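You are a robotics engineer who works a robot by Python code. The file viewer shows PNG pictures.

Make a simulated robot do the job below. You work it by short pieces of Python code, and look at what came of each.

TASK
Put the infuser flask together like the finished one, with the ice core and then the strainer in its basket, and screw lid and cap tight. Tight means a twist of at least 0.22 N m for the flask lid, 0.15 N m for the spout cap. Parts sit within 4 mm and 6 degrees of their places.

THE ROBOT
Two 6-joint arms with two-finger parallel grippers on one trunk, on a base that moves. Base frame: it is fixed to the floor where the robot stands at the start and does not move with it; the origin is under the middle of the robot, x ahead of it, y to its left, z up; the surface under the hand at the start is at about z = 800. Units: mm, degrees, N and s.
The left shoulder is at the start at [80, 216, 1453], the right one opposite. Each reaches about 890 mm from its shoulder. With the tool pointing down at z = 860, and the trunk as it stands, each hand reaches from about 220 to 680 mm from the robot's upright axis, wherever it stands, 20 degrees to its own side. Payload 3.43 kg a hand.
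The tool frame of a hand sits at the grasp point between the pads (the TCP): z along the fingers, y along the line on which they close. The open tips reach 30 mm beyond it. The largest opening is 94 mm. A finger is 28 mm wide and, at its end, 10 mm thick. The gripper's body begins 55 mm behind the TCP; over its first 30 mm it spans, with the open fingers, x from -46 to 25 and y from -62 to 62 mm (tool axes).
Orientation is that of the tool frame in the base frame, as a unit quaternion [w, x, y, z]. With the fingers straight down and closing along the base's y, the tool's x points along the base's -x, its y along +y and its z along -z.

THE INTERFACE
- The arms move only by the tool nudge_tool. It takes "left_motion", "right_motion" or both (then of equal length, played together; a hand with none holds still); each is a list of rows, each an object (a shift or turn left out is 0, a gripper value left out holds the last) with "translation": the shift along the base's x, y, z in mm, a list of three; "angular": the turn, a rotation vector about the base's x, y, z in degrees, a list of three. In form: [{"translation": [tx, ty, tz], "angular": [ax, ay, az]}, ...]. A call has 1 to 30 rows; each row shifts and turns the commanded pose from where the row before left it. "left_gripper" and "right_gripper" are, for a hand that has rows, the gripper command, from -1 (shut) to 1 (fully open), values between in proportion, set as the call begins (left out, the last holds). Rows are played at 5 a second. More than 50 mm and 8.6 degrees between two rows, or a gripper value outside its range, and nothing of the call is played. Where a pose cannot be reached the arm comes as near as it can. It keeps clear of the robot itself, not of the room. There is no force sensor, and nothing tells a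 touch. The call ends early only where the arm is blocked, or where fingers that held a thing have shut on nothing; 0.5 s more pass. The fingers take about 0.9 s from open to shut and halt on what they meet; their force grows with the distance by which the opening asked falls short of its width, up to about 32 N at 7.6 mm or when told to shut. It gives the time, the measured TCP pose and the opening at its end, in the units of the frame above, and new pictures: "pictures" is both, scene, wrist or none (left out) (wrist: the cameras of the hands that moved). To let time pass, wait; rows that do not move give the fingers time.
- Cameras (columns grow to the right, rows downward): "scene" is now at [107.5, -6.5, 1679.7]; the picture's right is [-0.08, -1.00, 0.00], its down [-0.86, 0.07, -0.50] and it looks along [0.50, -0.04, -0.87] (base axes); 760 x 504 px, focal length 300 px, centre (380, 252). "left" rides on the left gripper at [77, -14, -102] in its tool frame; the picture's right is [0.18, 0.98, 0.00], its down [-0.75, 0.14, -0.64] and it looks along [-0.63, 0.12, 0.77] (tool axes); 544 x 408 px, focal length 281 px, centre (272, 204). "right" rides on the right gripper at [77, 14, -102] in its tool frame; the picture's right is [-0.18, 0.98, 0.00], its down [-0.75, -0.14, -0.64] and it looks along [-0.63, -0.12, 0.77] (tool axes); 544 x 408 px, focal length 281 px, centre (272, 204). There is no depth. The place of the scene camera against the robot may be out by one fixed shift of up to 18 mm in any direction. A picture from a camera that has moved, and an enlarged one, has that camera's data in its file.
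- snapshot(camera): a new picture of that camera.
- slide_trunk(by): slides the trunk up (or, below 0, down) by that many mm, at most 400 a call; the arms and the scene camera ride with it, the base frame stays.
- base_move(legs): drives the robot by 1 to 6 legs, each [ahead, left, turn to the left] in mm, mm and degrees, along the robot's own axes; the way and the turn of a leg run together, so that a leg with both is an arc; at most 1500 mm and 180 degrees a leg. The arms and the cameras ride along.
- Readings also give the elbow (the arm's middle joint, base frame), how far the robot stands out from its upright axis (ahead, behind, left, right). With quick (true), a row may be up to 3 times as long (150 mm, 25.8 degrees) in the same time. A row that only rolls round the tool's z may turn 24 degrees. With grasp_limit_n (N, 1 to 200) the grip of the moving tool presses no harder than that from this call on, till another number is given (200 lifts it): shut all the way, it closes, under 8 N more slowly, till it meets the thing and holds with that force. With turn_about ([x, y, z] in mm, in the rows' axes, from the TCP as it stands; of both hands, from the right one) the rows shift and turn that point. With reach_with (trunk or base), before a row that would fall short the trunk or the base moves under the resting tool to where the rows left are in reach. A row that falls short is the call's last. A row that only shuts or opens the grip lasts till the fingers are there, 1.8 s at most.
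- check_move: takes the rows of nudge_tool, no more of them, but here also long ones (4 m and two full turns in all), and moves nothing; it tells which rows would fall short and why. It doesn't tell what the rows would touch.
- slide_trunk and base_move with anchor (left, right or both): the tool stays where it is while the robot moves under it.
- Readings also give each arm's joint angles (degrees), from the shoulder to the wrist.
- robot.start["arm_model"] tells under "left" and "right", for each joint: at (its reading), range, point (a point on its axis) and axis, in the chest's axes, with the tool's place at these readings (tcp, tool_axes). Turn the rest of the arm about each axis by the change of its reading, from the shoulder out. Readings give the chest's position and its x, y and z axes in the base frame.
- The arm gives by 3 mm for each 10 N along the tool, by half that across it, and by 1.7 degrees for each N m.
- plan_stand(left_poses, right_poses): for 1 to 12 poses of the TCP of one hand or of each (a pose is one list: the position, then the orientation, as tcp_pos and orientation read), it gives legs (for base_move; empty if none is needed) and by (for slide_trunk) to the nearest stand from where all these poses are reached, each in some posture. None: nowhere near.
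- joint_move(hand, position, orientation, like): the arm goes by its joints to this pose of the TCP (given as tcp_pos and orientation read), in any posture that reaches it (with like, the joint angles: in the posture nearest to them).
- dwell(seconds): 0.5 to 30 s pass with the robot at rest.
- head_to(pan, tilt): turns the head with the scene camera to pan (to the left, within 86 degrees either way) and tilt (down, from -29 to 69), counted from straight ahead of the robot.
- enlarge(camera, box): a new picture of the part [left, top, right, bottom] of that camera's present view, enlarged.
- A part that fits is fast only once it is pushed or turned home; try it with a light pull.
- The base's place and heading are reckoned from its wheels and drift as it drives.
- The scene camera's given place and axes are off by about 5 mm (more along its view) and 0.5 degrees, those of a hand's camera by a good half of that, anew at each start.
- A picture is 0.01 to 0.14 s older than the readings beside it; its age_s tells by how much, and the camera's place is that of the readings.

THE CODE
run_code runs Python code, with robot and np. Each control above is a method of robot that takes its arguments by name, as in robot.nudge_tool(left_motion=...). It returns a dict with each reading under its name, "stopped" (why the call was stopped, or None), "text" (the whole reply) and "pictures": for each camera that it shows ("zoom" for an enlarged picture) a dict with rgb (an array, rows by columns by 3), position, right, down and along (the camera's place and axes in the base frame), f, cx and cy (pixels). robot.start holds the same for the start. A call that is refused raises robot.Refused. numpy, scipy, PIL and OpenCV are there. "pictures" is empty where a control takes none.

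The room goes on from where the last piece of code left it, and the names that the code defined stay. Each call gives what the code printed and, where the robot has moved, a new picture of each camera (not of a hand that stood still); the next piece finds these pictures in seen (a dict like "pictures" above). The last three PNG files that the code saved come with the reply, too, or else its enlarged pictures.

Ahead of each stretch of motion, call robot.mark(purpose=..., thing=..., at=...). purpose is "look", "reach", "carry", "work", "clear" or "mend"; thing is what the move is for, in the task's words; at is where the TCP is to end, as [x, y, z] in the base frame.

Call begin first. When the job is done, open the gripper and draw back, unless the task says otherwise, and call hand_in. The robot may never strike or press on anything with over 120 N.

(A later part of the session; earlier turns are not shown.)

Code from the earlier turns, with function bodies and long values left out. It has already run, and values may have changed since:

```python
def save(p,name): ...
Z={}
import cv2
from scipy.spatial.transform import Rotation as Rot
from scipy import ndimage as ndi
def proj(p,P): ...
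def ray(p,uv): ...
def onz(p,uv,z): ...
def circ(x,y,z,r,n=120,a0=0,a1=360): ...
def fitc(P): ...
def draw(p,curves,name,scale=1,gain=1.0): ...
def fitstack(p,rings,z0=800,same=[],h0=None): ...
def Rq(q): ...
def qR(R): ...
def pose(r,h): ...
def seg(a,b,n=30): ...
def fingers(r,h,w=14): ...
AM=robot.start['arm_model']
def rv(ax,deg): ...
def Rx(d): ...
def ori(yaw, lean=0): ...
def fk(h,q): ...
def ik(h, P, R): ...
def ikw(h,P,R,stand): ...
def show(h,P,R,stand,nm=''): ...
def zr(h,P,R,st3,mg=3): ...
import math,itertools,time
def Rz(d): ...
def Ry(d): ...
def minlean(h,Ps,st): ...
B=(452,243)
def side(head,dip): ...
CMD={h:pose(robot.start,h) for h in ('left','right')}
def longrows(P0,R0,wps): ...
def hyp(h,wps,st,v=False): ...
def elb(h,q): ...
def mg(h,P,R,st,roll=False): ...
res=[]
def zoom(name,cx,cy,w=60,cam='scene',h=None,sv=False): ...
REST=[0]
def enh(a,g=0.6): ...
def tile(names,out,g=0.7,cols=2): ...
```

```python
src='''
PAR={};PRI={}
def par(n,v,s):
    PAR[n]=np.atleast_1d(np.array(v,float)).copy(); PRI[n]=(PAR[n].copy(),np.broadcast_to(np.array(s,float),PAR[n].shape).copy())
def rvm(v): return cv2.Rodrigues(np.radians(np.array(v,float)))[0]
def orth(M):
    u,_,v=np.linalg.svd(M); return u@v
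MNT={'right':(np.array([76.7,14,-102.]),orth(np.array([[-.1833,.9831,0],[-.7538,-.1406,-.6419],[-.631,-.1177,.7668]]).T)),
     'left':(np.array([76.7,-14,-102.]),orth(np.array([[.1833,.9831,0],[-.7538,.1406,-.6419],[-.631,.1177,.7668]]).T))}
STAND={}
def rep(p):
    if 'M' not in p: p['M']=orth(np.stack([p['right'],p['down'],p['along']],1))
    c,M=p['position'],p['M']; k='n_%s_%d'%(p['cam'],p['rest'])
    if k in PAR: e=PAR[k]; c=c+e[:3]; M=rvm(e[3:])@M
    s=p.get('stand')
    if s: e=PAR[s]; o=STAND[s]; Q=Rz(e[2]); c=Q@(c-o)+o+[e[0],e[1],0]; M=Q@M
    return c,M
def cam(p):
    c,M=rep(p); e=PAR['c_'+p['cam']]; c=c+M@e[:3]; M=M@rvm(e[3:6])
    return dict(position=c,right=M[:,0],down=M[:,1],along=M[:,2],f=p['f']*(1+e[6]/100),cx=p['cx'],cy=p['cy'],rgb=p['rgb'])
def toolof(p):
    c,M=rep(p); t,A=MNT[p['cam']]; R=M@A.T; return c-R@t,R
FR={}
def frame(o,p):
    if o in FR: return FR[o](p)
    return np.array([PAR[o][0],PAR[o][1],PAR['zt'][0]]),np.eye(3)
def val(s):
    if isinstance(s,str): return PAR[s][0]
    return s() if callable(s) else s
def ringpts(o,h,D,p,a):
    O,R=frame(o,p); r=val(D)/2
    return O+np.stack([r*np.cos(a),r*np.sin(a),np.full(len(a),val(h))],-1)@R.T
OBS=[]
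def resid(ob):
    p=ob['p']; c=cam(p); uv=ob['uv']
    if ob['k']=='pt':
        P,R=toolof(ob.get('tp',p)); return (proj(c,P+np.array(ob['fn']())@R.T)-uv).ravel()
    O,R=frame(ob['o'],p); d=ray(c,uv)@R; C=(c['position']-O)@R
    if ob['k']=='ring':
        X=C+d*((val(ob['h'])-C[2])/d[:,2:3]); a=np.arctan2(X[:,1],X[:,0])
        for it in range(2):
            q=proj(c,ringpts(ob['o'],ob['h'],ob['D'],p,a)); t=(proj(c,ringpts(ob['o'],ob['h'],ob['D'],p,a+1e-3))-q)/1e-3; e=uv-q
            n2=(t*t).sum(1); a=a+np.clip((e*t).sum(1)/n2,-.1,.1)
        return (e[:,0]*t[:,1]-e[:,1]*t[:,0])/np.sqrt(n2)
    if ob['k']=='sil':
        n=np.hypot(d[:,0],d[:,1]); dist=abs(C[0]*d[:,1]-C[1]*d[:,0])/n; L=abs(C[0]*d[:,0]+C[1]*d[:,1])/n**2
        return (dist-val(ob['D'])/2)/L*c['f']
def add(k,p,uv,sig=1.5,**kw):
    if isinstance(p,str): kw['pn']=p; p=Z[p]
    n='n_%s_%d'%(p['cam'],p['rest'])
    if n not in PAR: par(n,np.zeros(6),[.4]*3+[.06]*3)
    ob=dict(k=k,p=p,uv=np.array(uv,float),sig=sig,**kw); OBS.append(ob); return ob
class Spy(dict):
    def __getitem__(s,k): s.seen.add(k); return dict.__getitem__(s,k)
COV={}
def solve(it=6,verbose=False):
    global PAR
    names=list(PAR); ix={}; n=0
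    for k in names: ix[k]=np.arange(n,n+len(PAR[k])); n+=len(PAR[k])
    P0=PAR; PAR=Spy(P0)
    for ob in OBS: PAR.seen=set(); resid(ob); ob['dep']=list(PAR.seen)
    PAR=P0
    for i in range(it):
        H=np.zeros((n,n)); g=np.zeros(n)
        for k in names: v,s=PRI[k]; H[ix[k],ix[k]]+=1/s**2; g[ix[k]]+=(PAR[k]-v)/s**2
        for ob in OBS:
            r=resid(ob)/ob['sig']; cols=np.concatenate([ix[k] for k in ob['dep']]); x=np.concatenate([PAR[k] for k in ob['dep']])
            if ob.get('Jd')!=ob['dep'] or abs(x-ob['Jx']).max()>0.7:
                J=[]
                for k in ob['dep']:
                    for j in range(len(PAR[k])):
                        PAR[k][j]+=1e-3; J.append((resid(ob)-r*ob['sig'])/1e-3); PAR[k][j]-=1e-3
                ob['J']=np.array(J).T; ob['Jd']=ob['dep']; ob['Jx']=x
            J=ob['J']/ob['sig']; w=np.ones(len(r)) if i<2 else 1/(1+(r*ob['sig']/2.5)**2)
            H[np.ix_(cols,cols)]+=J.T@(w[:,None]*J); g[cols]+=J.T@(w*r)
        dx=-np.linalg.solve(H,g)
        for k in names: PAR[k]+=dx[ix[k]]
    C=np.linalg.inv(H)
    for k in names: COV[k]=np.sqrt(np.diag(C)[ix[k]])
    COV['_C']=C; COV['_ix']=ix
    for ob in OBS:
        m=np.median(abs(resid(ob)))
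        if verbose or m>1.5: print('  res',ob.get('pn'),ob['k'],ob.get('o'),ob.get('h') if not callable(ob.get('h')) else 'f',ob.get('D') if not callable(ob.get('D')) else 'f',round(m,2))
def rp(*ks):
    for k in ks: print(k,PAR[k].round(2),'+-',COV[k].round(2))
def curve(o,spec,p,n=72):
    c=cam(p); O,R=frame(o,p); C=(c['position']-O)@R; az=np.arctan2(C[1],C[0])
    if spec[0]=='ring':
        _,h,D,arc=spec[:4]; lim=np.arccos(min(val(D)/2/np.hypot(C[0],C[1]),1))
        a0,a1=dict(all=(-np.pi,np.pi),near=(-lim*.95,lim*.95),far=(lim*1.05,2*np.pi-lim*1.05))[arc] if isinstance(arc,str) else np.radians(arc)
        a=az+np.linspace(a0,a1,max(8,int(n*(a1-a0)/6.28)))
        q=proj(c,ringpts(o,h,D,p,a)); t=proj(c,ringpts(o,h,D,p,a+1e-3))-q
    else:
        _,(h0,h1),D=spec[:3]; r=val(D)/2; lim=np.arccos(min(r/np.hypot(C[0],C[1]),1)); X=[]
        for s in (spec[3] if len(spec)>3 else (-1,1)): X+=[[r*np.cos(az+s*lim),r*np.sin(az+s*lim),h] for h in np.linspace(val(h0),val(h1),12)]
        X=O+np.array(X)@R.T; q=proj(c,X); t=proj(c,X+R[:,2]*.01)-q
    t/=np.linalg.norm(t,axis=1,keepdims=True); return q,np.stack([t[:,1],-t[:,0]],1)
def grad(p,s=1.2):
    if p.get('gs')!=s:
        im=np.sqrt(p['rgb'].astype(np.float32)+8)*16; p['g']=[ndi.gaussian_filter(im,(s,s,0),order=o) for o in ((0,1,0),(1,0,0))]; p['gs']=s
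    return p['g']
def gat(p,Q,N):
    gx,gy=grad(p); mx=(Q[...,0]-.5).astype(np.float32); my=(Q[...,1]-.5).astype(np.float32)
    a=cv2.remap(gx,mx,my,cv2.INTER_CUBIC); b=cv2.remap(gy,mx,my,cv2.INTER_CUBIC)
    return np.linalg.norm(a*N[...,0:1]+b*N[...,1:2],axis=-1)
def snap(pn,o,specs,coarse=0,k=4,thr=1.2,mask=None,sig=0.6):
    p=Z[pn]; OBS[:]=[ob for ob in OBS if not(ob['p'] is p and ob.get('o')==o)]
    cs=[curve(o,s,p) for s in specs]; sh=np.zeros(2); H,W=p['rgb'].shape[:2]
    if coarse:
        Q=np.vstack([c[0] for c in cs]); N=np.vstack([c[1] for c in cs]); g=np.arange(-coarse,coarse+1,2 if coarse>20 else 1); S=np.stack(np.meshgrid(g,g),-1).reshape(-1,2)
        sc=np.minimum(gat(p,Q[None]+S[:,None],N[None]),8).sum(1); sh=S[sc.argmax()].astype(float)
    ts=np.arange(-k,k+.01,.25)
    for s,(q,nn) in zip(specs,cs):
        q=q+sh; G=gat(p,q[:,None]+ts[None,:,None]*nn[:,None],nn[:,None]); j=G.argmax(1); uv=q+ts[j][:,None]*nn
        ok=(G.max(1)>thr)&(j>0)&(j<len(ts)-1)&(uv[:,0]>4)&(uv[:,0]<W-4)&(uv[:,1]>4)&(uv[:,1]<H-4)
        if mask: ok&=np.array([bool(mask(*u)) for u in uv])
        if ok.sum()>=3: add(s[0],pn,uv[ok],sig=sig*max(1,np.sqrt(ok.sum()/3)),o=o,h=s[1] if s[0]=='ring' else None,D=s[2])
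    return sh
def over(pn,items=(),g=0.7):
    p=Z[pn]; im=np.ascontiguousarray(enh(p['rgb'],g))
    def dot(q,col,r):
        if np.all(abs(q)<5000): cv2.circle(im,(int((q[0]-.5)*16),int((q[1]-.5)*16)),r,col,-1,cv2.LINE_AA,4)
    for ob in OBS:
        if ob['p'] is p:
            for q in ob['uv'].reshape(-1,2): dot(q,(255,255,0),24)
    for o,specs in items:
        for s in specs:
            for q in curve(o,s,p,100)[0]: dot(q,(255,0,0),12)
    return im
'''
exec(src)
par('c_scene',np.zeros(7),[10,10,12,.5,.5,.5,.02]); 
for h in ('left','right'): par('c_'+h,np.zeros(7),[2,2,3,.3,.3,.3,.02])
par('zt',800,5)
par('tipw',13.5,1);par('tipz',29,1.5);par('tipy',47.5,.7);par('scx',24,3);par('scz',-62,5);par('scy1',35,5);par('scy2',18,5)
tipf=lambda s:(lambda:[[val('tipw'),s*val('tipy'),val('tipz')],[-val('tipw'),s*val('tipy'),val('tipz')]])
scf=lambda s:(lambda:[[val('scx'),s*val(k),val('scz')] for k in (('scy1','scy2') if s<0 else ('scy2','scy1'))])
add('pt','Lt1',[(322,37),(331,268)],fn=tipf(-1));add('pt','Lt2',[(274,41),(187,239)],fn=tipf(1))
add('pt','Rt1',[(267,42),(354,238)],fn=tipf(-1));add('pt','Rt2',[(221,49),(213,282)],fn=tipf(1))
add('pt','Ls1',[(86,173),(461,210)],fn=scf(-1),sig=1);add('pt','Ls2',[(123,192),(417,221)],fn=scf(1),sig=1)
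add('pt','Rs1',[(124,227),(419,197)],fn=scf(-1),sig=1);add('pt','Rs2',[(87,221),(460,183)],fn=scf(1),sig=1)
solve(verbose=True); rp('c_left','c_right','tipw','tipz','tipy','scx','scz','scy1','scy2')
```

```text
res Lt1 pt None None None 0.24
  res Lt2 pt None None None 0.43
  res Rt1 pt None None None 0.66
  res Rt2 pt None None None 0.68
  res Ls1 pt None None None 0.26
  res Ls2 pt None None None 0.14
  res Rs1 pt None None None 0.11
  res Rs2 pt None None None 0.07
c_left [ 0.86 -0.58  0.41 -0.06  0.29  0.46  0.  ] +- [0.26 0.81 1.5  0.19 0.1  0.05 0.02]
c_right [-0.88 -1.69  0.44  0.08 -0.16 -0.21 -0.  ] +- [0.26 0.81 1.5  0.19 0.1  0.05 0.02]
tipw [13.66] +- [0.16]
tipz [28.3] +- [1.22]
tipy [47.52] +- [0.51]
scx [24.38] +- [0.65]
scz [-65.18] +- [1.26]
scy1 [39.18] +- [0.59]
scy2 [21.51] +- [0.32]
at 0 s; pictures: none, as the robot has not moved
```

```python
for o,xy in dict(sleeve=(597,156),core=(571,45),lid=(426,-187),basket=(893,-56),bottle=(452,243),cap=(814,-186),loop=(688,-126),strainer=(867,151),fin=(538,-322)).items(): par(o,xy,30)
for k,v in dict(sl_h=59.3,sl_D=76.2,sl_d=67.7,co_h=77,co_D=39.4,co_kh=97.4,co_kD=14,li_h=36,li_D=69.3,li_sh=64.6,li_sD=29.8,li_sd=23.2,ba_D=49,ba_fh=102.4,ba_fD=58.3,ba_h=112,ba_d=42.5,bo_D=76,bo_bh=9,bo_gD=66,bo_h=163,bo_nD=60.7,ca_h=19,ca_D=40.5,lo_h=9.4,lo_D=43.4,lo_d=31.1,st_h=8,st_D=49.2,st_kh=21.5,st_kD=15,fi_lh=187.8,fi_ch=220.7).items(): par(k,v,5)
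def ring(pn,o,h,D,uv,sig=2): add('ring',pn,uv,sig=sig,o=o,h=h,D=D)
ring('sleeve','sleeve',0,'sl_D',[(280,395),(320,429),(390,443),(460,428),(520,385),(548,320)])
ring('sleeve','sleeve','sl_h','sl_D',[(209,220),(240,135),(300,88),(380,71),(460,95),(515,180),(490,265),(430,316),(350,335),(270,318),(225,275)])
ring('sleeveL','sleeve',0,'sl_D',[(290,31),(350,46),(420,97),(465,160),(473,210)])
ring('sleeveL','sleeve','sl_h','sl_D',[(65,185),(90,124),(165,98),(260,121),(350,190),(396,295),(300,384),(200,357),(110,280)])
ring('fin','fin',0,'bo_D',[(186,385),(205,430),(245,458),(290,468),(335,457)])
slt=lambda:val('sl_h')+val('bo_bh')
ring('fin','fin',slt,'sl_D',[(224,295),(240,345),(285,380),(335,391),(385,375),(418,330),(250,240)])
ring('finR','fin',0,'bo_D',[(280,2),(230,45),(190,105),(171,170),(180,215)])
ring('finR','fin','bo_bh','sl_D',[(320,2),(260,45),(210,105),(186,175),(200,230)])
ring('finR','fin',slt,'sl_D',[(540,37),(450,70),(360,145),(305,240),(305,315),(350,350),(410,354)])
ring('cap_loop','cap',0,'ca_D',[(378,145),(395,168),(425,176),(455,168),(471,148)])
ring('cap_loop','cap','ca_h','ca_D',[(379,110),(395,80),(427,69),(462,82),(476,110)])
ring('capR','cap',0,'ca_D',[(360,164),(405,141),(455,131),(480,134)]); ring('capR','cap','ca_h','ca_D',[(386,265),(430,287),(490,275),(540,245)])
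ring('bottle','bottle',0,'bo_D',[(335,385),(370,425),(440,443),(510,420),(550,375),(562,325)])
ring('bottle','bottle','bo_h','bo_nD',[(195,150),(225,82),(320,41),(380,65),(404,130),(370,200),(285,238),(220,212)])
ring('bottleL','bottle','bo_h','bo_nD',[(215,47),(150,37),(280,38)])
solve(8); rp('c_scene','c_left','c_right','zt','sleeve','fin','cap','bottle','sl_h','sl_D','bo_h','bo_nD','bo_D','bo_bh','ca_h','ca_D')
SP={}
SP['sleeve']=[('ring',0,'sl_D','near'),('ring','sl_h','sl_D','all'),('sil',(5,55),'sl_D')]
SP['bottle']=[('ring',0,'bo_D','near'),('ring','bo_bh','bo_D','far'),('ring','bo_h','bo_nD','far'),('sil',(40,125),'bo_gD')]
SP['fin']=[('ring',0,'bo_D','near'),('ring','bo_bh','sl_D','near'),('ring',slt,'sl_D',(-100,100)),('sil',(15,60),'sl_D'),('ring','fi_lh','li_D',(-120,120)),('ring','fi_ch','ca_D','far')]
tile([over('sleeve',[('sleeve',SP['sleeve'])]),over('sleeveL',[('sleeve',SP['sleeve'])]),over('bottle',[('bottle',SP['bottle'])]),over('finR',[('fin',SP['fin'])])],'a.png')
p=zoom('neck',276,284,50); a=p['rgb'].astype(float); a=ndi.gaussian_filter(a,(1.5,1.5,0)); g=a[...,0]; lo,hi=np.percentile(g[50:400,200:550],[1,99]); save(np.clip((g-lo)/(hi-lo)*255,0,255).astype(np.uint8),'b.png')
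```

```text
res bottle ring bottle 0 bo_D 1.8
  res bottleL ring bottle bo_h bo_nD 15.29
c_scene [-0.14  0.98  3.19 -0.28 -0.1  -0.39 -0.  ] +- [3.89 3.26 2.43 0.2  0.22 0.1  0.02]
c_left [ 0.9  -0.73  0.4  -0.13  0.28  0.44  0.  ] +- [0.25 0.76 1.43 0.15 0.09 0.05 0.02]
c_right [-0.99 -1.84  0.42  0.02 -0.11 -0.22 -0.  ] +- [0.24 0.76 1.43 0.15 0.09 0.05 0.02]
zt [800.97] +- [1.73]
sleeve [590.71 154.54] +- [1.11 0.68]
fin [ 537.08 -319.52] +- [1.07 0.63]
cap [ 807.23 -182.99] +- [1.6 0.8]
bottle [446.77 240.64] +- [0.97 0.87]
sl_h [59.14] +- [0.53]
sl_D [75.51] +- [0.25]
bo_h [163.14] +- [1.57]
bo_nD [59.86] +- [0.5]
bo_D [76.4] +- [0.61]
bo_bh [10.4] +- [0.83]
ca_h [20.69] +- [0.64]
ca_D [38.87] +- [0.57]
at 0 s; pictures: a.png, b.png
```

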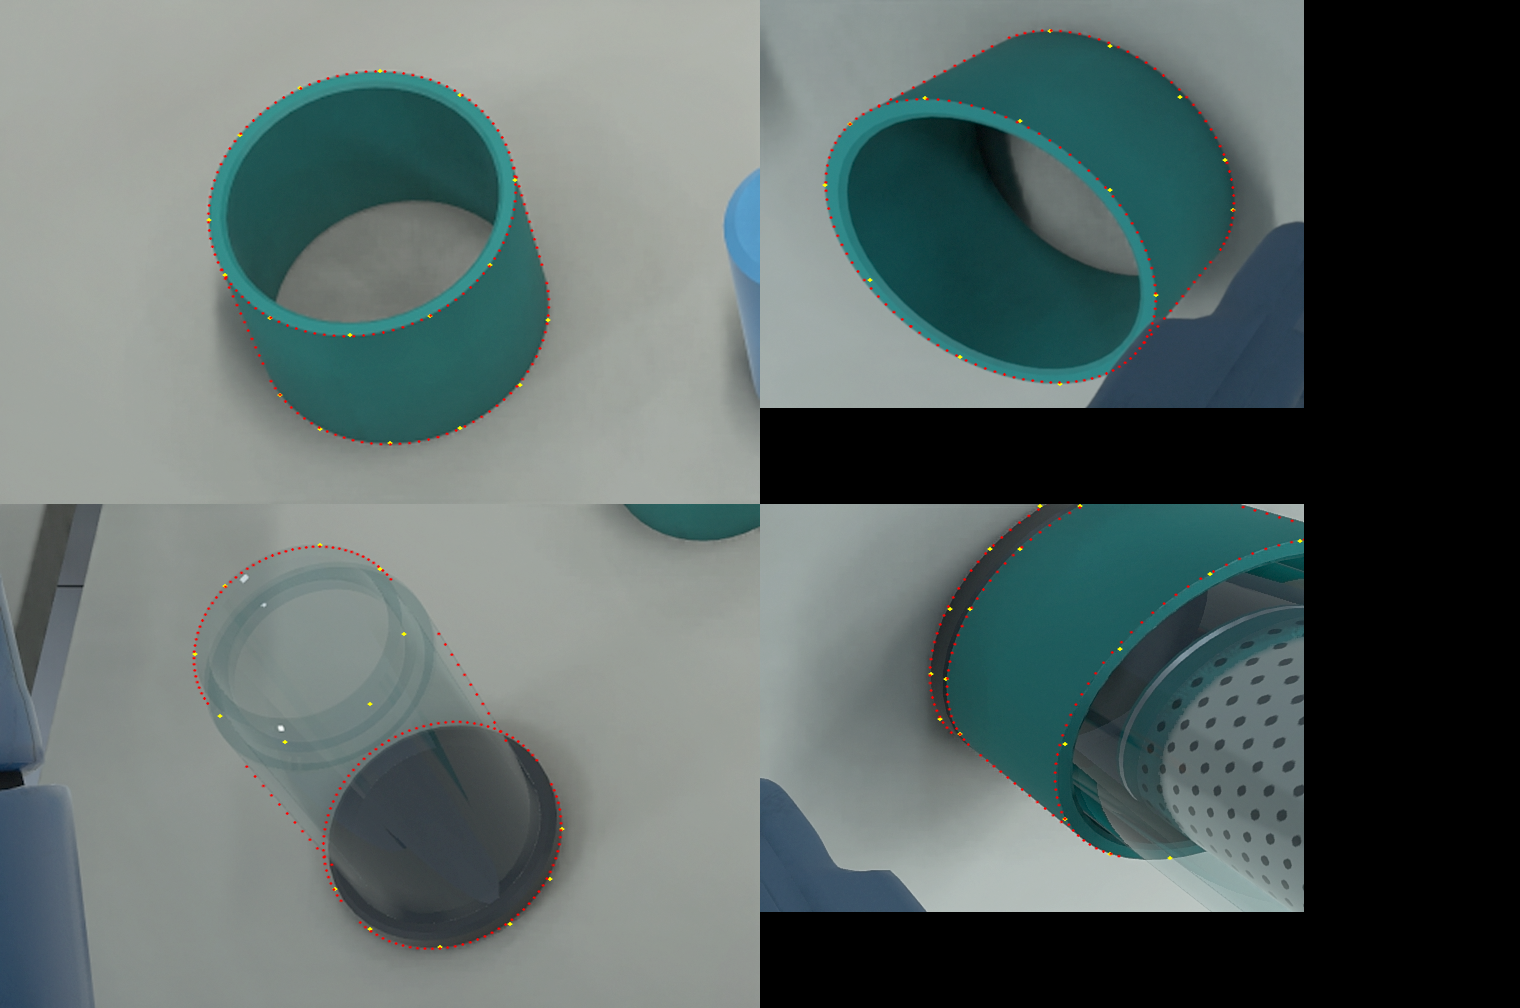

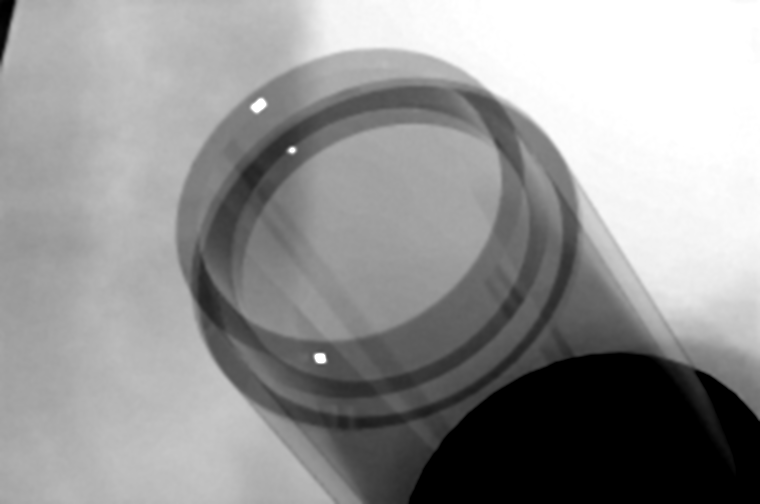

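```python
OBS[:]=[ob for ob in OBS if ob.get('pn') not in('bottleL',)]
for k,v in dict(bo_0=0.5,bo_nd=52,bo_nh=146,bo_sh=146,co_0=2,ba_0=1,li_0=0,li_h2=35).items(): par(k,v,5 if v>5 else 1)
add('ring','neck',[(176,230),(200,150),(280,78),(385,48),(470,75)],sig=2,o='bottle',h='bo_h',D='bo_nD')
add('ring','neck',[(215,290),(250,325),(320,342),(400,320),(470,260),(502,180)],sig=2,o='bottle',h='bo_h',D='bo_nd')
add('ring','neck',[(242,290),(270,200),(340,140),(420,123),(480,137)],sig=2,o='bottle',h='bo_nh',D='bo_nd')
add('ring','neck',[(578,220),(540,325),(450,400),(350,430),(250,402),(198,320)],sig=2,o='bottle',h='bo_sh',D='bo_gD')
SP['sleeve']=[('ring',0,'sl_D','near'),('ring','sl_h','sl_D','all'),('sil',(5,55),'sl_D')]
SP['bottle']=[('ring','bo_0','bo_D','near'),('ring','bo_bh','bo_D','far'),('ring','bo_h','bo_nD','far'),('sil',(50,125),'bo_gD')]
snap('sleeve','sleeve',SP['sleeve']); snap('sleeveL','sleeve',SP['sleeve'],mask=lambda u,v:not(u>330 and v>315))
snap('bottle','bottle',SP['bottle'],k=8,thr=.8)
ring('sleeve','sleeve',lambda:val('sl_h')-1.2,'sl_d',[(227,220),(260,135),(380,87),(470,125),(498,190),(450,287),(350,322),(265,295)])
ring('core','core','co_0','co_D',[(318,385),(350,416),(400,427),(450,412),(485,375)]);ring('core','core','co_h','co_D',[(276,180),(300,120),(375,89),(440,112),(470,170),(440,232),(370,258),(305,236)]);ring('core','core','co_kh','co_kD',[(331,122),(365,92),(400,120),(365,153)])
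ring('lid','lid',0,'li_D',[(231,300),(245,350),(275,388),(315,416),(390,429),(440,418),(490,380)],4);ring('lid','lid','li_h','li_D',[(247,230),(280,148),(380,101),(480,138),(541,250),(505,340),(405,379),(300,343),(258,285)]);ring('lid','lid','li_sh','li_sD',[(346,190),(365,150),(410,132),(460,155),(477,200),(455,242),(415,253),(365,232)]);ring('lid','lid','li_sh','li_sd',[(362,188),(410,144),(464,195),(415,238)])
ring('basket','basket','ba_0','ba_D',[(316,392),(345,419),(385,427),(425,418),(455,392)],4);ring('basket','basket','ba_fh','ba_fD',[(291,155),(305,187),(340,207),(385,213),(430,205),(465,182),(477,150)]);ring('basket','basket','ba_h','ba_D',[(304,125),(330,80),(383,64),(440,82),(463,125),(440,163),(383,181),(328,163)]);ring('basket','basket','ba_h','ba_d',[(314,124),(383,73),(453,124),(383,173)])
ring('cap_loop','loop',0,'lo_D',[(261,412),(280,437),(315,446),(350,437),(368,412)]);ring('cap_loop','loop','lo_h','lo_D',[(259,388),(278,352),(315,340),(355,354),(371,387),(353,421),(315,433),(275,420)]);ring('cap_loop','loop',lambda:val('lo_h')-.8,'lo_d',[(275,388),(315,354),(355,387),(315,421)])
ring('strainer','strainer','st_h','st_D',[(283,240),(310,183),(385,157),(455,181),(481,230),(450,286),(375,312),(310,292)]);ring('strainer','strainer','st_kh','st_kD',[(342,197),(372,172),(402,196),(372,222)])
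ring('fin','fin','fi_lh','li_D',[(312,125),(330,78),(375,56),(330,180),(375,213),(420,223),(470,213),(505,180),(513,150)]);ring('fin','fin','fi_ch','ca_D',[(381,80),(400,45),(435,34),(480,52),(501,95)])
solve(8); rp(*[k for k in PAR if not k.startswith(('n_','tip','sc'))])
tile([over('neck',[('bottle',SP['bottle']+[('ring','bo_h','bo_nd','all'),('ring','bo_sh','bo_gD','all')])]),over('bottle',[('bottle',SP['bottle'])]),over('bottleL',[('bottle',[('ring','bo_h','bo_nD','all'),('ring','bo_sh','bo_gD','all'),('ring','bo_bh','bo_D','all')])])],'a.png')
```

```text
res finR ring fin 0 bo_D 2.16
  res neck ring bottle bo_sh bo_gD 3.21
c_scene [ 1.33  0.64  1.24 -0.29 -0.18 -0.51 -0.  ] +- [1.89 1.75 1.84 0.11 0.12 0.1  0.02]
c_left [ 0.93 -0.67  0.5  -0.09  0.27  0.45  0.  ] +- [0.24 0.74 1.42 0.12 0.09 0.05 0.02]
c_right [-1.   -1.82  0.52  0.02 -0.11 -0.21 -0.  ] +- [0.22 0.74 1.42 0.12 0.08 0.05 0.02]
zt [801.13] +- [1.58]
sleeve [590.24 154.82] +- [1.08 0.53]
core [565.29  44.54] +- [1.2  0.52]
lid [ 424.29 -187.73] +- [1.09 0.69]
basket [885.25 -53.11] +- [1.92 0.74]
bottle [445.   239.56] +- [1.12 0.69]
cap [ 807.92 -182.73] +- [1.39 0.73]
loop [ 683.66 -123.94] +- [1.33 0.62]
strainer [857.53 152.09] +- [3.36 1.04]
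fin [ 536.98 -319.94] +- [1.02 0.57]
sl_h [59.44] +- [0.27]
sl_D [75.42] +- [0.14]
sl_d [67.02] +- [0.41]
co_h [77.85] +- [1.15]
co_D [39.07] +- [0.33]
co_kh [97.95] +- [1.2]
co_kD [13.8] +- [0.44]
li_h [35.94] +- [1.43]
li_D [68.98] +- [0.34]
li_sh [65.01] +- [1.36]
li_sD [29.65] +- [0.36]
li_sd [23.13] +- [0.5]
ba_D [48.32] +- [0.53]
ba_fh [103.] +- [1.53]
ba_fD [57.56] +- [0.93]
ba_h [112.43] +- [1.36]
ba_d [42.08] +- [0.71]
bo_D [74.92] +- [0.32]
bo_bh [11.] +- [0.68]
bo_gD [66.14] +- [0.24]
bo_h [168.56] +- [0.86]
bo_nD [57.91] +- [0.36]
ca_h [20.6] +- [0.57]
ca_D [39.05] +- [0.47]
lo_h [9.45] +- [1.18]
lo_D [43.04] +- [0.6]
lo_d [30.86] +- [0.83]
st_h [7.78] +- [3.56]
st_D [48.63] +- [0.49]
st_kh [21.46] +- [3.5]
st_kD [14.95] +- [0.59]
fi_lh [188.25] +- [0.99]
fi_ch [221.97] +- [1.04]
bo_0 [0.66] +- [0.75]
bo_nd [50.92] +- [0.38]
bo_nh [145.74] +- [0.94]
bo_sh [149.2] +- [1.03]
co_0 [1.95] +- [0.97]
ba_0 [0.95] +- [0.97]
li_0 [0.] +- [1.]
li_h2 [35.] +- [5.]
at 0 s; pictures: a.png
```

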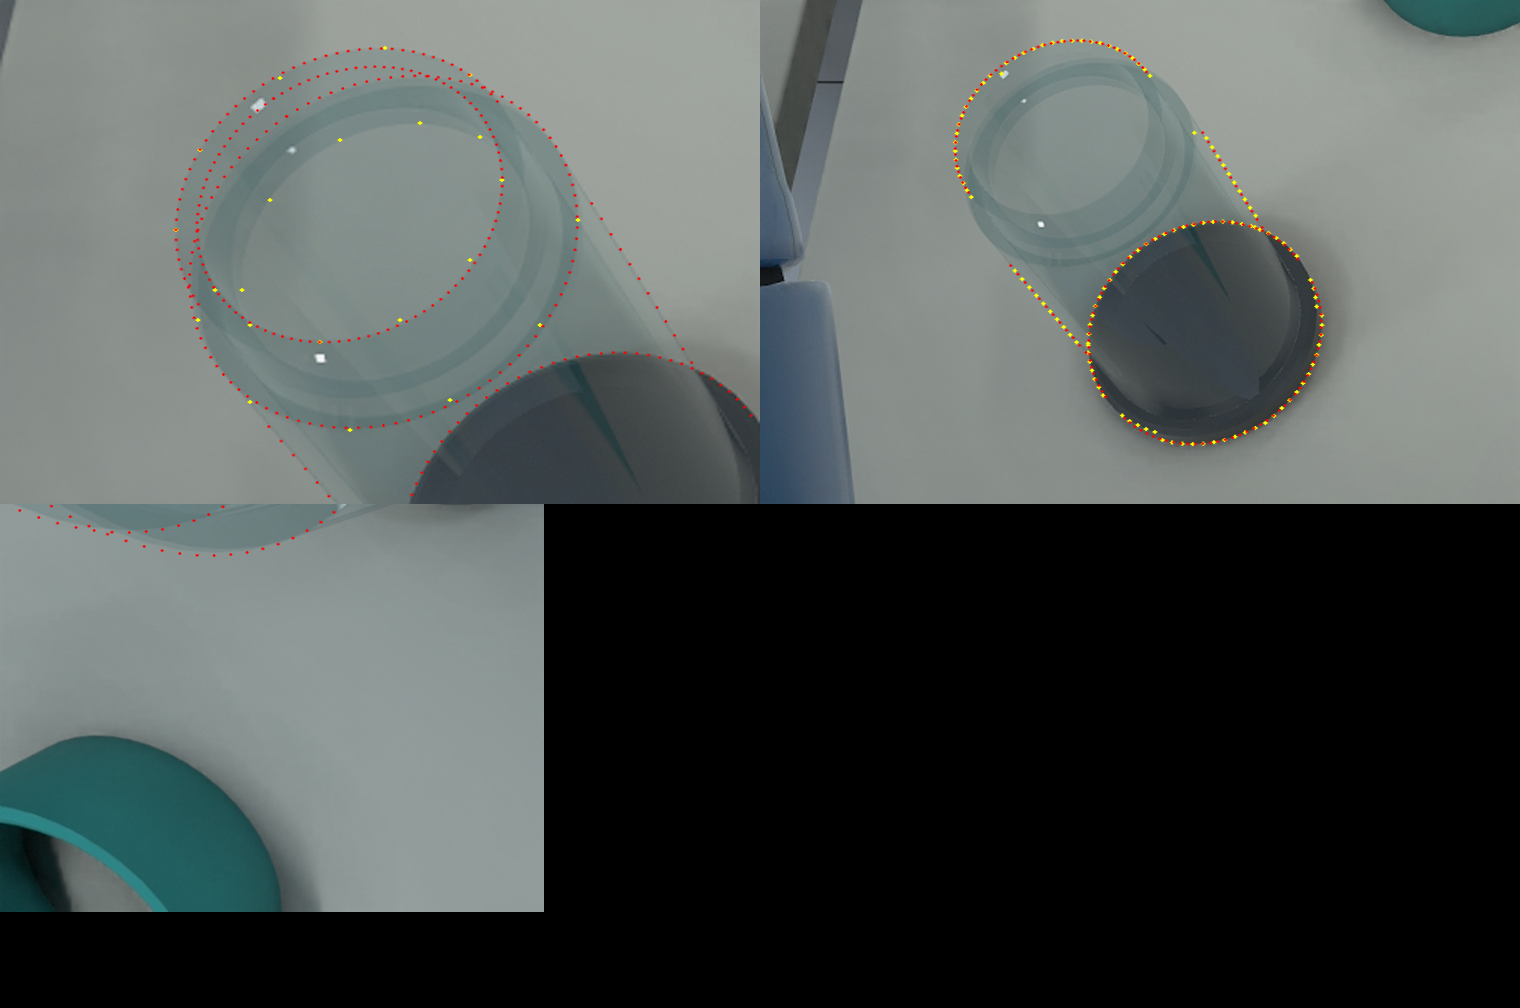

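```python
src2='''
def boxpts(x0,x1,y0,y1,z0,z1,s=9):
    g=[np.linspace(a,b,max(2,int(abs(b-a)/s)+1)) for a,b in((x0,x1),(y0,y1),(z0,z1))]
    return np.stack(np.meshgrid(*g),-1).reshape(-1,3)
def sdcyl(X,c):
    x,y,r,z0,z1=c; a=np.hypot(X[:,0]-x,X[:,1]-y)-r; b=np.maximum(X[:,2]-z1,z0-X[:,2])
    return np.minimum(np.maximum(a,b),0)+np.hypot(np.maximum(a,0),np.maximum(b,0))
def parts(h,P,R,st,gap=94,br=0):
    s=-14 if h=='left' else 14; g=gap/2; P=np.array(P,float)
    o={'fing':(np.vstack([boxpts(-14,14,k*g,k*(g+10),0,30,5) for k in(1,-1)]+[boxpts(-16,16,k*g,k*(g+15),-55,0) for k in(1,-1)]),0),'body':(np.vstack([boxpts(-46,25,-62,62,-85,-55),boxpts(-46,34,-52,52,-135,-85)]),0),'cam':(boxpts(40,100,s-24,s+24,-135,-82,12),0),'wrist':(seg([0,0,-150],[0,0,-205],5),50)}
    o={k:(P+v@R.T,r) for k,(v,r) in o.items()}
    m,q=ikw(h,P,R,st)[0]
    if q is not None:
        _,_,pts=fk(h,q); Bm=Rz(st[2]); pts=np.array(pts)@Bm.T+[st[0],st[1],st[3]]
        o['fore']=(seg(pts[5],pts[5]+(pts[4]-pts[5])*1.45,20),48); o['upper']=(seg(pts[1],pts[3],16),58)
    return o
def clear(h,P,R,st,obs,gap=94):
    best={}
    for k,(X,r) in parts(h,P,R,st,gap).items():
        for n,c in obs.items():
            d=sdcyl(X,c).min()-r
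            if n not in best or d<best[n][0]: best[n]=(d,k)
        d=X[:,2].min()-r-801
        if 'table' not in best or d<best['table'][0]: best['table']=(d,k)
    return best
def mkpath(w,v=42,a=7.8,blend=30,n=None,ease=2.0):
    # w: rows of x,y,z,yaw,lean ; returns samples (without the first)
    w=np.array(w,float); sc=np.array([1,1,1,v/a,v/a]); 
    def ln(d): d=np.atleast_2d(d); return np.maximum(np.linalg.norm(d[:,:3],axis=1),np.linalg.norm(d[:,3:],axis=1)*v/a)
    pts=[w[0]]; bl=np.broadcast_to(blend,(max(len(w)-2,1),))
    for i in range(1,len(w)-1):
        d0,d1=w[i]-w[i-1],w[i+1]-w[i]; A=w[i]-d0*min(.5,bl[i-1]/ln(d0)[0]); C=w[i]+d1*min(.5,bl[i-1]/ln(d1)[0])
        pts+=[(1-t)**2*A+2*t*(1-t)*w[i]+t*t*C for t in np.linspace(0,1,12)]
    pts=np.array(pts+[w[-1]]); s=np.r_[0,np.cumsum(ln(np.diff(pts,axis=0))+1e-9)]
    m=n or 1
    while True:
        k=np.arange(m); u=np.minimum(1,np.minimum(k+1,m-k)/(ease+1))
        if u.max()/u.sum()*s[-1]<=v*u.max()+1e-6 or n: break
        m+=1
    t=np.cumsum(u)/u.sum()*s[-1]
    return np.stack([np.interp(t,s,pts[:,j]) for j in range(5)],1)
def audit(h,S,st,obs,gap=94):
    best={}; ms=[]
    for s in S:
        R=ori(s[3],s[4]); ms.append(mg(h,s[:3],R,st,True))
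        for n,(d,k) in clear(h,s[:3],R,st,obs,gap).items():
            if n not in best or d<best[n][0]: best[n]=(round(d),k,len(ms))
    q=ikw(h,S[-1][:3],ori(*S[-1][3:]),st)[0][1]
    print(h,'rows',len(S),'joint margin %.1f at %d'%(min(ms),np.argmin(ms)+1),{k:v for k,v in best.items() if v[0]<60},'q end',None if q is None else q.round(0))
def torows(c,S):
    rows=[]
    for s in S:
        rows.append({'translation':(s[:3]-c[:3]).tolist(),'angular':np.degrees(Rot.from_matrix(ori(s[3],s[4])@ori(c[3],c[4]).T).as_rotvec()).tolist()}); c=s
    return rows
def cyl(o,D,h,h0=0): return (PAR[o][0],PAR[o][1],D/2,801+h0,801+h)
def tcpfor(G,yaw,lean,d): return list(np.array(G,float)-d*ori(yaw,lean)[:,2])+[yaw,lean]
'''
exec(src2)
OB=dict(bottle=cyl('bottle',67,169),bbase=cyl('bottle',76,11),sleeve=cyl('sleeve',75.5,60),core=cyl('core',40,99),lid=cyl('lid',70,66),basket=cyl('basket',58,113),fin=cyl('fin',76,223),finloop=(535,-375,25,985,1000),cap=cyl('cap',40,22))
st=(0,0,0,1385)
sx,sy=PAR['sleeve']; bx_,by_=PAR['bottle']
for hh in (-90,-75,5,10,15,20):
    for dip in (22,30):
        s=np.array([tcpfor((sx,sy,841),hh+180 if hh<0 else hh-180,dip-90,14)]); print(hh,dip,end=' '); audit('left',s,st,OB)
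for hh in (10,15,20,30,40):
    print(hh,end=' '); S=np.array([tcpfor((bx_,by_,z),hh-180,-65,14) for z in (850,900,950,1020)]); audit('left',S,st,{k:v for k,v in OB.items() if k!='sleeve'},75)
    print('     ',[ikw('left',s[:3],ori(*s[3:]),st)[0][1].round(0).tolist() for s in S])
```

```text
-90 22 left rows 1 joint margin -33.3 at 1 {'bottle': (50, 'body', 1), 'bbase': (47, 'body', 1), 'sleeve': (9, 'fing', 1), 'table': (21, 'fing', 1)} q end None
-90 30 left rows 1 joint margin -2.9 at 1 {'bottle': (20, 'fore', 1), 'bbase': (51, 'body', 1), 'sleeve': (9, 'fing', 1), 'table': (20, 'fing', 1)} q end [ 14.  42.   0.  19.  57. -87.  58.]
-75 22 left rows 1 joint margin 17.9 at 1 {'bottle': (-1, 'fore', 1), 'bbase': (29, 'body', 1), 'sleeve': (9, 'fing', 1), 'table': (21, 'fing', 1)} q end [ 16.  27.   0.  40.  69. -83.  68.]
-75 30 left rows 1 joint margin 29.1 at 1 {'bottle': (-9, 'fore', 1), 'bbase': (38, 'body', 1), 'sleeve': (9, 'fing', 1), 'core': (59, 'fing', 1), 'table': (20, 'fing', 1)} q end [ 15.  24.   0.  51.  61. -82.  77.]
5 22 left rows 1 joint margin 12.1 at 1 {'bottle': (12, 'body', 1), 'bbase': (24, 'body', 1), 'sleeve': (9, 'fing', 1), 'core': (26, 'fing', 1), 'table': (21, 'fing', 1)} q end [ -14.   -4.    0.   82.  -57.  -21. -117.]
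5 30 left rows 1 joint margin 11.6 at 1 {'bottle': (12, 'body', 1), 'bbase': (35, 'body', 1), 'sleeve': (9, 'fing', 1), 'core': (26, 'fing', 1), 'table': (20, 'fing', 1)} q end [ -14.   -3.    0.   87.  -34.  -30. -140.]
10 22 left rows 1 joint margin 10.7 at 1 {'bottle': (17, 'body', 1), 'bbase': (26, 'body', 1), 'sleeve': (9, 'fing', 1), 'core': (22, 'fing', 1), 'table': (21, 'fing', 1)} q end [ -17.   -3.    0.   81.  -64.  -28. -108.]
10 30 left rows 1 joint margin 10.3 at 1 {'bottle': (17, 'body', 1), 'bbase': (36, 'body', 1), 'sleeve': (9, 'fing', 1), 'core': (22, 'fing', 1), 'table': (20, 'fing', 1)} q end [ -16.   -2.    0.   86.  -43.  -34. -129.]
15 22 left rows 1 joint margin 8.7 at 1 {'bottle': (25, 'body', 1), 'bbase': (30, 'body', 1), 'sleeve': (9, 'fing', 1), 'core': (18, 'fing', 1), 'table': (21, 'fing', 1)} q end [ -20.   -1.    0.   80.  -68.  -35. -102.]
15 30 left rows 1 joint margin 8.4 at 1 {'bottle': (25, 'body', 1), 'bbase': (38, 'body', 1), 'sleeve': (9, 'fing', 1), 'core': (18, 'body', 1), 'table': (20, 'fing', 1)} q end [ -19.   -1.    0.   84.  -49.  -39. -120.]
20 22 left rows 1 joint margin 6.0 at 1 {'bottle': (34, 'body', 1), 'bbase': (35, 'body', 1), 'sleeve': (9, 'fing', 1), 'core': (13, 'fing', 1), 'table': (21, 'fing', 1)} q end [-22.   1.   0.  78. -70. -42. -97.]
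20 30 left rows 1 joint margin 6.0 at 1 {'bottle': (34, 'body', 1), 'bbase': (41, 'body', 1), 'sleeve': (9, 'fing', 1), 'core': (13, 'body', 1), 'table': (20, 'fing', 1)} q end [ -21.    1.    0.   82.  -53.  -45. -113.]
10 left rows 4 joint margin 10.1 at 4 {'bottle': (4, 'fing', 1), 'bbase': (19, 'fing', 1), 'table': (30, 'fing', 1)} q end [  -4.  -29.    0.  137.  -18.  -45. -162.]
      [[-4.0, -27.0, 0.0, 105.0, -43.0, -18.0, -132.0], [-4.0, -29.0, 0.0, 115.0, -30.0, -25.0, -146.0], [-4.0, -30.0, 0.0, 125.0, -23.0, -33.0, -154.0], [-4.0, -29.0, 0.0, 137.0, -18.0, -45.0, -162.0]]
15 left rows 4 joint margin 10.7 at 4 {'bottle': (4, 'fing', 1), 'bbase': (19, 'fing', 1), 'table': (30, 'fing', 1)} q end [  -9.  -28.    0.  136.  -29.  -49. -149.]
      [[-9.0, -26.0, 0.0, 104.0, -57.0, -26.0, -116.0], [-9.0, -28.0, 0.0, 115.0, -45.0, -32.0, -129.0], [-9.0, -29.0, 0.0, 124.0, -37.0, -38.0, -139.0], [-9.0, -28.0, 0.0, 136.0, -29.0, -49.0, -149.0]]
20 left rows 4 joint margin 11.6 at 4 {'bottle': (4, 'fing', 1), 'bbase': (19, 'fing', 1), 'table': (30, 'fing', 1)} q end [ -14.  -26.    0.  135.  -38.  -55. -140.]
      [[-14.0, -25.0, 0.0, 104.0, -62.0, -35.0, -107.0], [-14.0, -27.0, 0.0, 114.0, -53.0, -39.0, -119.0], [-14.0, -28.0, 0.0, 124.0, -45.0, -45.0, -129.0], [-14.0, -26.0, 0.0, 135.0, -38.0, -55.0, -140.0]]
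30 left rows 4 joint margin 14.2 at 4 {'bottle': (4, 'fing', 1), 'bbase': (19, 'fing', 1), 'table': (30, 'fing', 1)} q end [ -21.  -22.    0.  133.  -50.  -68. -128.]
      [[-21.0, -22.0, 0.0, 101.0, -66.0, -51.0, -98.0], [-21.0, -23.0, 0.0, 112.0, -60.0, -55.0, -107.0], [-21.0, -24.0, 0.0, 121.0, -55.0, -59.0, -116.0], [-21.0, -22.0, 0.0, 133.0, -50.0, -68.0, -128.0]]
40 left rows 4 joint margin 17.9 at 4 {'bottle': (4, 'fing', 1), 'bbase': (19, 'fing', 1), 'table': (30, 'fing', 1)} q end [ -26.  -17.    0.  129.  -57.  -79. -121.]
      [[-26.0, -17.0, 0.0, 98.0, -66.0, -65.0, -92.0], [-26.0, -19.0, 0.0, 109.0, -63.0, -68.0, -101.0], [-26.0, -19.0, 0.0, 118.0, -60.0, -73.0, -109.0], [-26.0, -17.0, 0.0, 129.0, -57.0, -79.0, -121.0]]
at 0 s; pictures: none, as the robot has not moved
```

```python
src3='''
def lean_of(R):
    x=R[:,1]; yaw=np.degrees(np.arctan2(-x[0],x[1])); z=Rz(-yaw)@R[:,2]; return yaw,np.degrees(np.arctan2(z[0],-z[2])),np.degrees(np.arcsin(x[2]))
LOG=[]
def report(r,hs=('left','right')):
    global last
    last=r; REST[0]+=1; LOG.append((REST[0],{k:v for k,v in r.items() if k!='pictures'},{h:C[h].copy() for h in C}))
    print('t',r['t'],'stopped',r['stopped'],'chest',r['chest position'],'base',r['robot x, y, heading'])
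    for h in hs:
        P,R=pose(r,h); e=np.degrees(Rot.from_matrix(R@ori(*C[h][3:]).T).as_rotvec())
        print(' ',h,'cmd',C[h].round(1),'meas-cmd',(P-C[h][:3]).round(1),e.round(2),'gap',r[h+'_finger_gap'],'q',r[h+'_joint angles'])
    ex=[l for l in r['text'].split(chr(10)) if ':' not in l or not l.split(':')[0] in r]
    if ex: print('  txt',ex)
def stand(): x,y,hd=last['robot x, y, heading']; return (last['chest position'][0],last['chest position'][1],hd,last['chest position'][2])
def plan(h,wps,**kw): return mkpath([C[h]]+[list(w) for w in wps],**kw)
def check(**S):
    print(robot.check_move(**{h+'_motion':torows(C[h],s) for h,s in S.items()})['text'])
def go(left=None,right=None,lg=None,rg=None,**kw):
    a=dict(kw); hs=[]
    for h,S,g in(('left',left,lg),('right',right,rg)):
        if S is not None:
            a[h+'_motion']=torows(C[h],np.array(S,float)); hs.append(h)
            if g is not None: a[h+'_gripper']=float(np.clip(g/47-1,-1,1))
    r=robot.nudge_tool(**a)
    for h,S in(('left',left),('right',right)):
        if S is not None: C[h]=np.array(S[-1],float)
    report(r,hs); return r
def still(h,n=1): return np.array([C[h]]*n)
def zobj(name,camn,X,size,minw=None):
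    p=robot.snapshot(camera=camn)['pictures'][camn]; p['cam']=camn; p['rest']=REST[0]; p['stand']=CURST[0]; Z[name+'_full']=p; c=cam(p)
    uv=proj(c,np.array(X,float)); H,W=p['rgb'].shape[:2]; w=max(size*c['f']/((np.array(X)-c['position'])@c['along']),minw or (56 if camn=='scene' else 80)); w=min(w,W); h=w*H/W
    q=zoom(name,float(np.clip(uv[0],w/2,W-w/2)),float(np.clip(uv[1],h/2,H-h/2)),w,camn); q['stand']=CURST[0]; return q
def W(o,h): return np.array([PAR[o][0],PAR[o][1],PAR['zt'][0]+h])
'''
exec(src3); CURST=[None]; last=robot.start
C={'left':np.array([527.2,320.1,1000.0,0,0]),'right':np.array([497.3,-515.1,998.5,0,0])}
st=stand()
pre=tcpfor((sx-14,sy-3,841+50),-167,-65,14)
S=plan('left',[(590,215,985,-105,-6),(585,160,960,-158,-48),pre],blend=70,a=8.2)
audit('left',S,st,OB); check(left=S)
for s in S[::3]: print(s.round(0),ikw('left',s[:3],ori(*s[3:]),st)[0][1].round(0))
```

```text
left rows 26 joint margin -0.7 at 20 {'bottle': (20, 'body', 26), 'sleeve': (14, 'fing', 26), 'core': (20, 'fing', 26)} q end [ -20.   -3.    0.   80.  -64.  -33. -105.]
every row is in reach
[ 529.  317. 1000.   -3.   -0.] [  13.   19.    0.   93.   -0. -112.  -15.]
[541. 296. 997. -24.  -1.] [   9.   20.    0.   90.   -1. -111.  -34.]
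[556. 272. 993. -48.  -3.] [   6.   22.    0.   86.   -2. -110.  -54.]
[570. 249. 990. -71.  -4.] [   2.   24.    0.   83.   -4. -108.  -75.]
[584. 225. 986. -95.  -6.] [  -1.   25.    0.   81.   -6. -105.  -95.]
[ 589.  203.  979. -117.  -15.] [  -7.   22.    0.   82.  -15.  -99. -112.]
[ 587.  183.  971. -135.  -30.] [ -14.   15.    0.   88.  -25.  -86. -124.]
[ 584.  164.  959. -154.  -45.] [ -17.    5.    0.   92.  -33.  -65. -131.]
[ 567.  150.  906. -166.  -63.] [ -20.   -2.    0.   82.  -57.  -36. -112.]
at 0 s; pictures: scene
```

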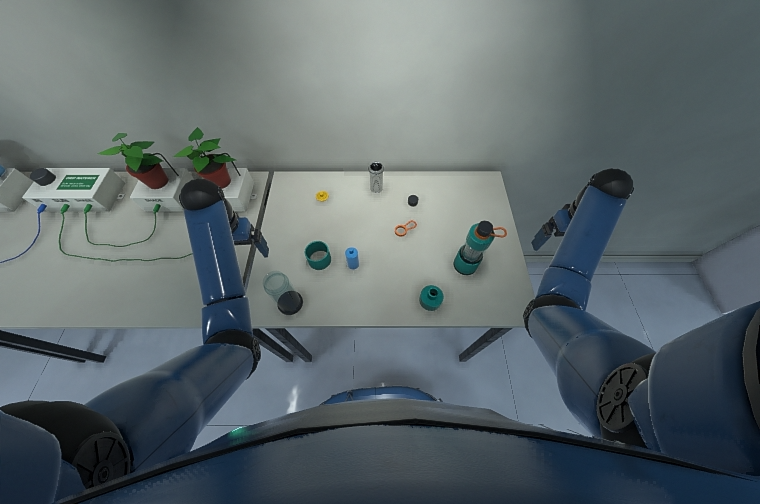

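```python
fut=np.array(list(S[4::5])+[pre,tcpfor((sx,sy,841),-167,-65,14),tcpfor((sx,sy,1025),-167,-65,14),tcpfor((bx_,by_,1020),-160,-65,14),tcpfor((bx_,by_,850),-160,-65,14),tcpfor((bx_-60,by_-22,880),-160,-65,14)])
t=robot.check_move(left_motion=torows(C['left'],fut))['text']; print(t)
if t.startswith('every'):
    robot.mark(purpose='reach',thing='sleeve',at=[float(v) for v in tcpfor((sx,sy,841),-167,-65,14)[:3]])
    r=go(left=S,lg=94)
    zobj('sl1','left',W('sleeve',35),150); zobj('co1','left',W('core',60),150); zobj('sl1s','scene',W('sleeve',35),200)
    SP['core']=[('ring','co_0','co_D','near'),('ring','co_h','co_D',(-110,110)),('sil',(8,70),'co_D'),('ring','co_kh','co_kD','all')]
    tile([over('sl1',[('sleeve',SP['sleeve'])]),over('co1',[('core',SP['core'])]),over('sl1s',[('sleeve',SP['sleeve'])])],'a.png')
    print(toolof(Z['sl1']), pose(last,'left'))
```

```text
every row is in reach
t 5.7 stopped None chest [0.3, 0.6, 1453.6] base [-0.6, 1.3, 0.0]
  left cmd [ 563.9  149.   896.9 -167.   -65. ] meas-cmd [0.2 0.9 2. ] [-0.18  0.06  0.1 ] gap 93.8 q [-19.6, -2.8, 0.0, 80.5, -62.7, -33.3, -106.3]
(array([564.28995984, 150.70187792, 900.19850616]), array([[ 0.41271564,  0.22773657,  0.88193076],
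       [ 0.10055808, -0.97371313,  0.20437908],
       [ 0.90529215,  0.00433482, -0.42476739]])) (array([564.1, 149.9, 898.9]), array([[ 0.4126175 ,  0.22668116,  0.88224852],
       [ 0.09867693, -0.97396487,  0.2040963 ],
       [ 0.90554385,  0.00284387, -0.42424315]]))
at 6 s; pictures: scene, left, a.png
```

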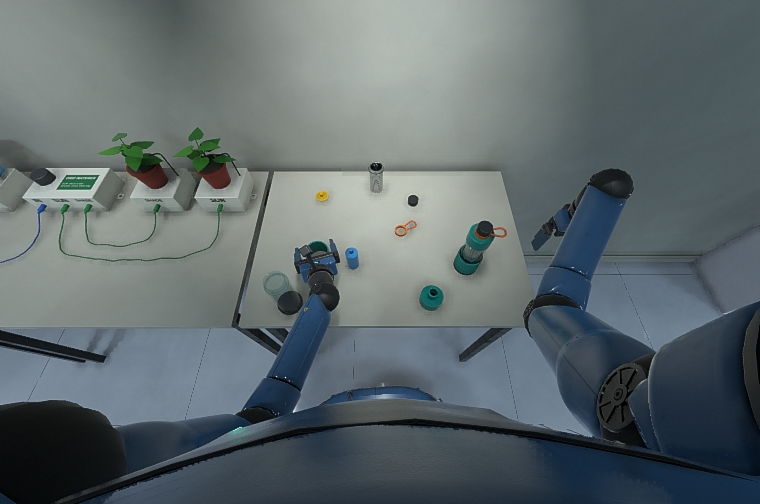

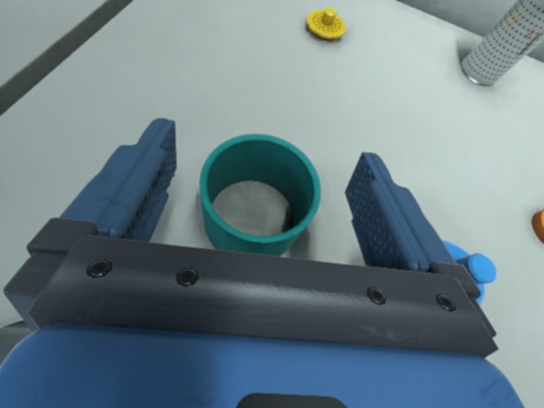

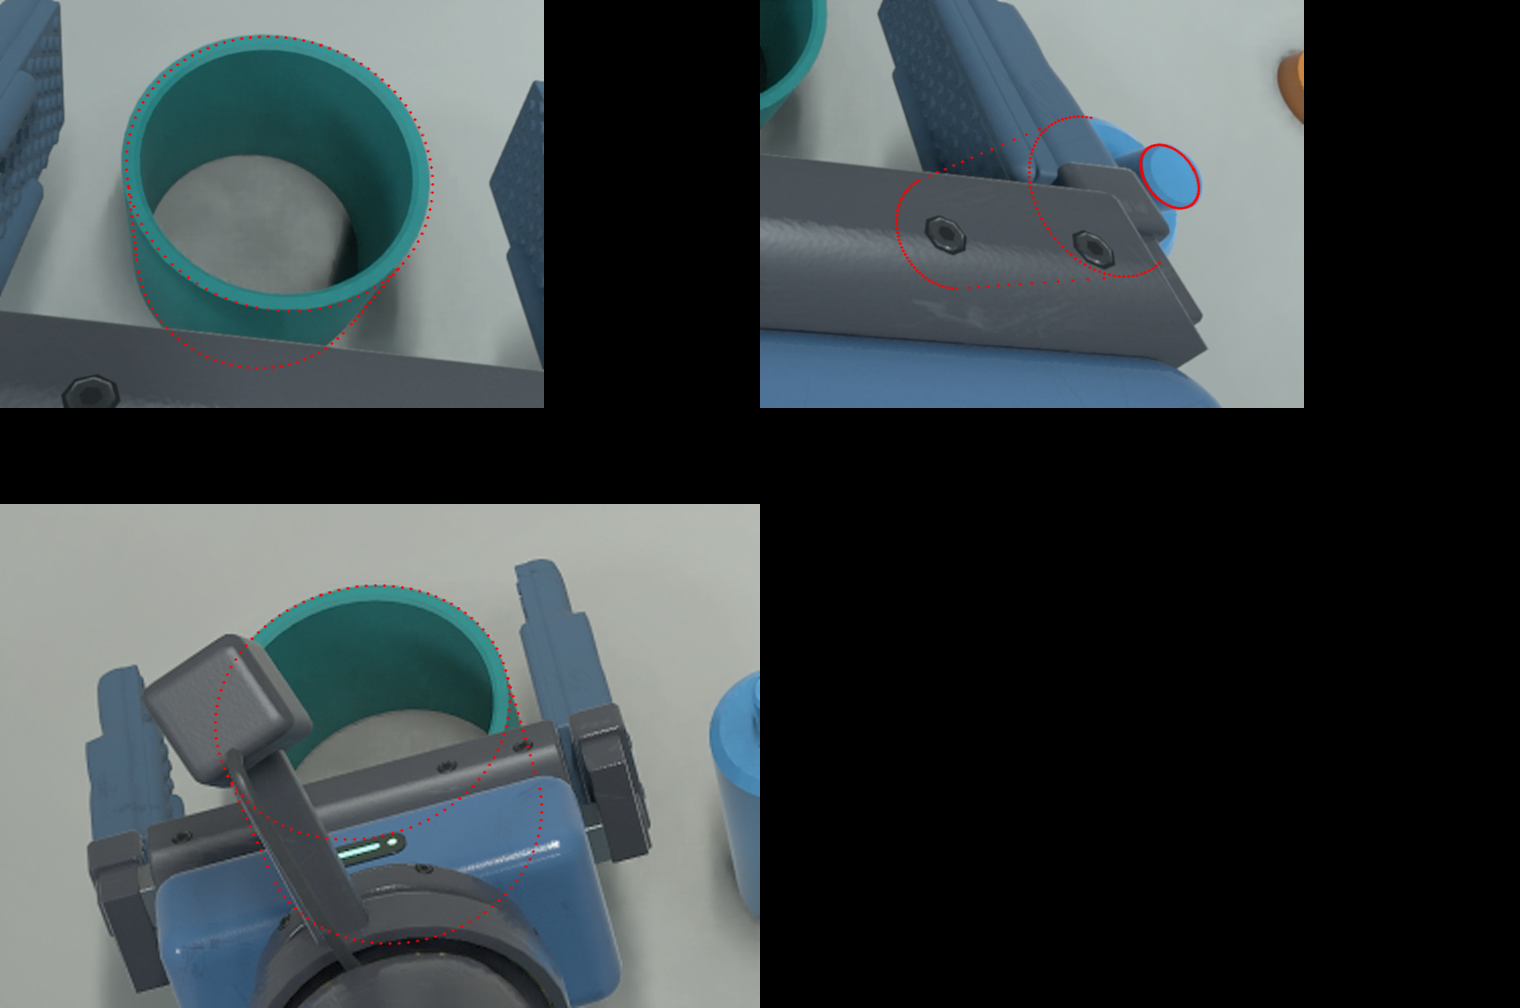

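```python
print(snap('sl1','sleeve',[('ring','sl_h','sl_D','all'),('sil',(15,55),'sl_D'),('ring',lambda:val('sl_h')-1.2,'sl_d','far'),('ring',1.0,'sl_d',(130,230))],coarse=8))
add('pt','sl1s',[(522,746-504),(446,767-504),(182,837-504)],sig=1.5,tp=Z['sl1'],fn=lambda:[[val('scx'),val('scy1'),val('scz')],[val('scx'),val('scy2'),val('scz')],[val('scx'),-val('scy1'),val('scz')]])
snap('co1','core',[('ring','co_kh','co_kD','far')],coarse=3,k=3)
for k in PAR:
    if k.startswith('n_'): PRI[k]=(np.zeros(6),np.array([.6]*3+[.08]*3))
solve(); rp('c_scene','c_left','zt','sleeve','bottle','sl_h','sl_D','sl_d','bo_gD','n_left_0','n_left_1','n_scene_0','n_scene_1')
print(Z['sl1s']['position'],Z['sleeve']['position'],Z['sl1s']['along'],Z['sleeve']['along'])
zobj('st1','left',W('strainer',10),80,minw=60); zobj('ba1','left',W('basket',50),140)
SP['strainer']=[('ring','st_h','st_D','all'),('ring','st_kh','st_kD','all')]
SP['basket']=[('ring','ba_0','ba_D','near'),('sil',(10,90),'ba_D'),('ring','ba_fh','ba_fD',(-110,110)),('ring','ba_h','ba_D','far')]
tile([over('st1',[('strainer',SP['strainer'])]),over('ba1',[('basket',SP['basket'])]),'st1',over('sl1')],'a.png')
P,R,_=fk('left',last['left_joint angles']); print(P+last['chest position'])
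```

```text
[-4. -1.]
  res finR ring fin 0 bo_D 2.05
  res neck ring bottle bo_sh bo_gD 3.13
c_scene [ 0.85  0.28  0.16 -0.29 -0.18 -0.53 -0.  ] +- [1.85 1.59 1.72 0.11 0.12 0.11 0.02]
c_left [ 0.93 -0.38  0.04 -0.05  0.27  0.46  0.  ] +- [0.18 0.52 1.06 0.09 0.07 0.04 0.02]
zt [801.96] +- [1.17]
sleeve [589.7  155.33] +- [0.83 0.47]
bottle [444.48 240.05] +- [0.91 0.63]
sl_h [59.46] +- [0.21]
sl_D [75.37] +- [0.14]
sl_d [67.25] +- [0.23]
bo_gD [66.16] +- [0.25]
n_left_0 [-0.01  0.27  0.14  0.02  0.02  0.01] +- [0.51 0.52 0.49 0.07 0.07 0.08]
n_left_1 [ 0.16 -0.42 -0.3   0.   -0.01 -0.02] +- [0.53 0.47 0.49 0.07 0.08 0.07]
n_scene_0 [-0.04 -0.01 -0.01 -0.01  0.02  0.02] +- [0.58 0.57 0.59 0.07 0.06 0.07]
n_scene_1 [ 0.04  0.01  0.01  0.   -0.01 -0.  ] +- [0.58 0.57 0.59 0.07 0.06 0.07]
[ 107.5   -6.6 1679.7] [ 107.5   -6.5 1679.7] [ 0.498  -0.041  -0.8662] [ 0.4979 -0.0411 -0.8662]
[564.02438756 150.22087618 899.43216164]
at 6 s; pictures: a.png
```

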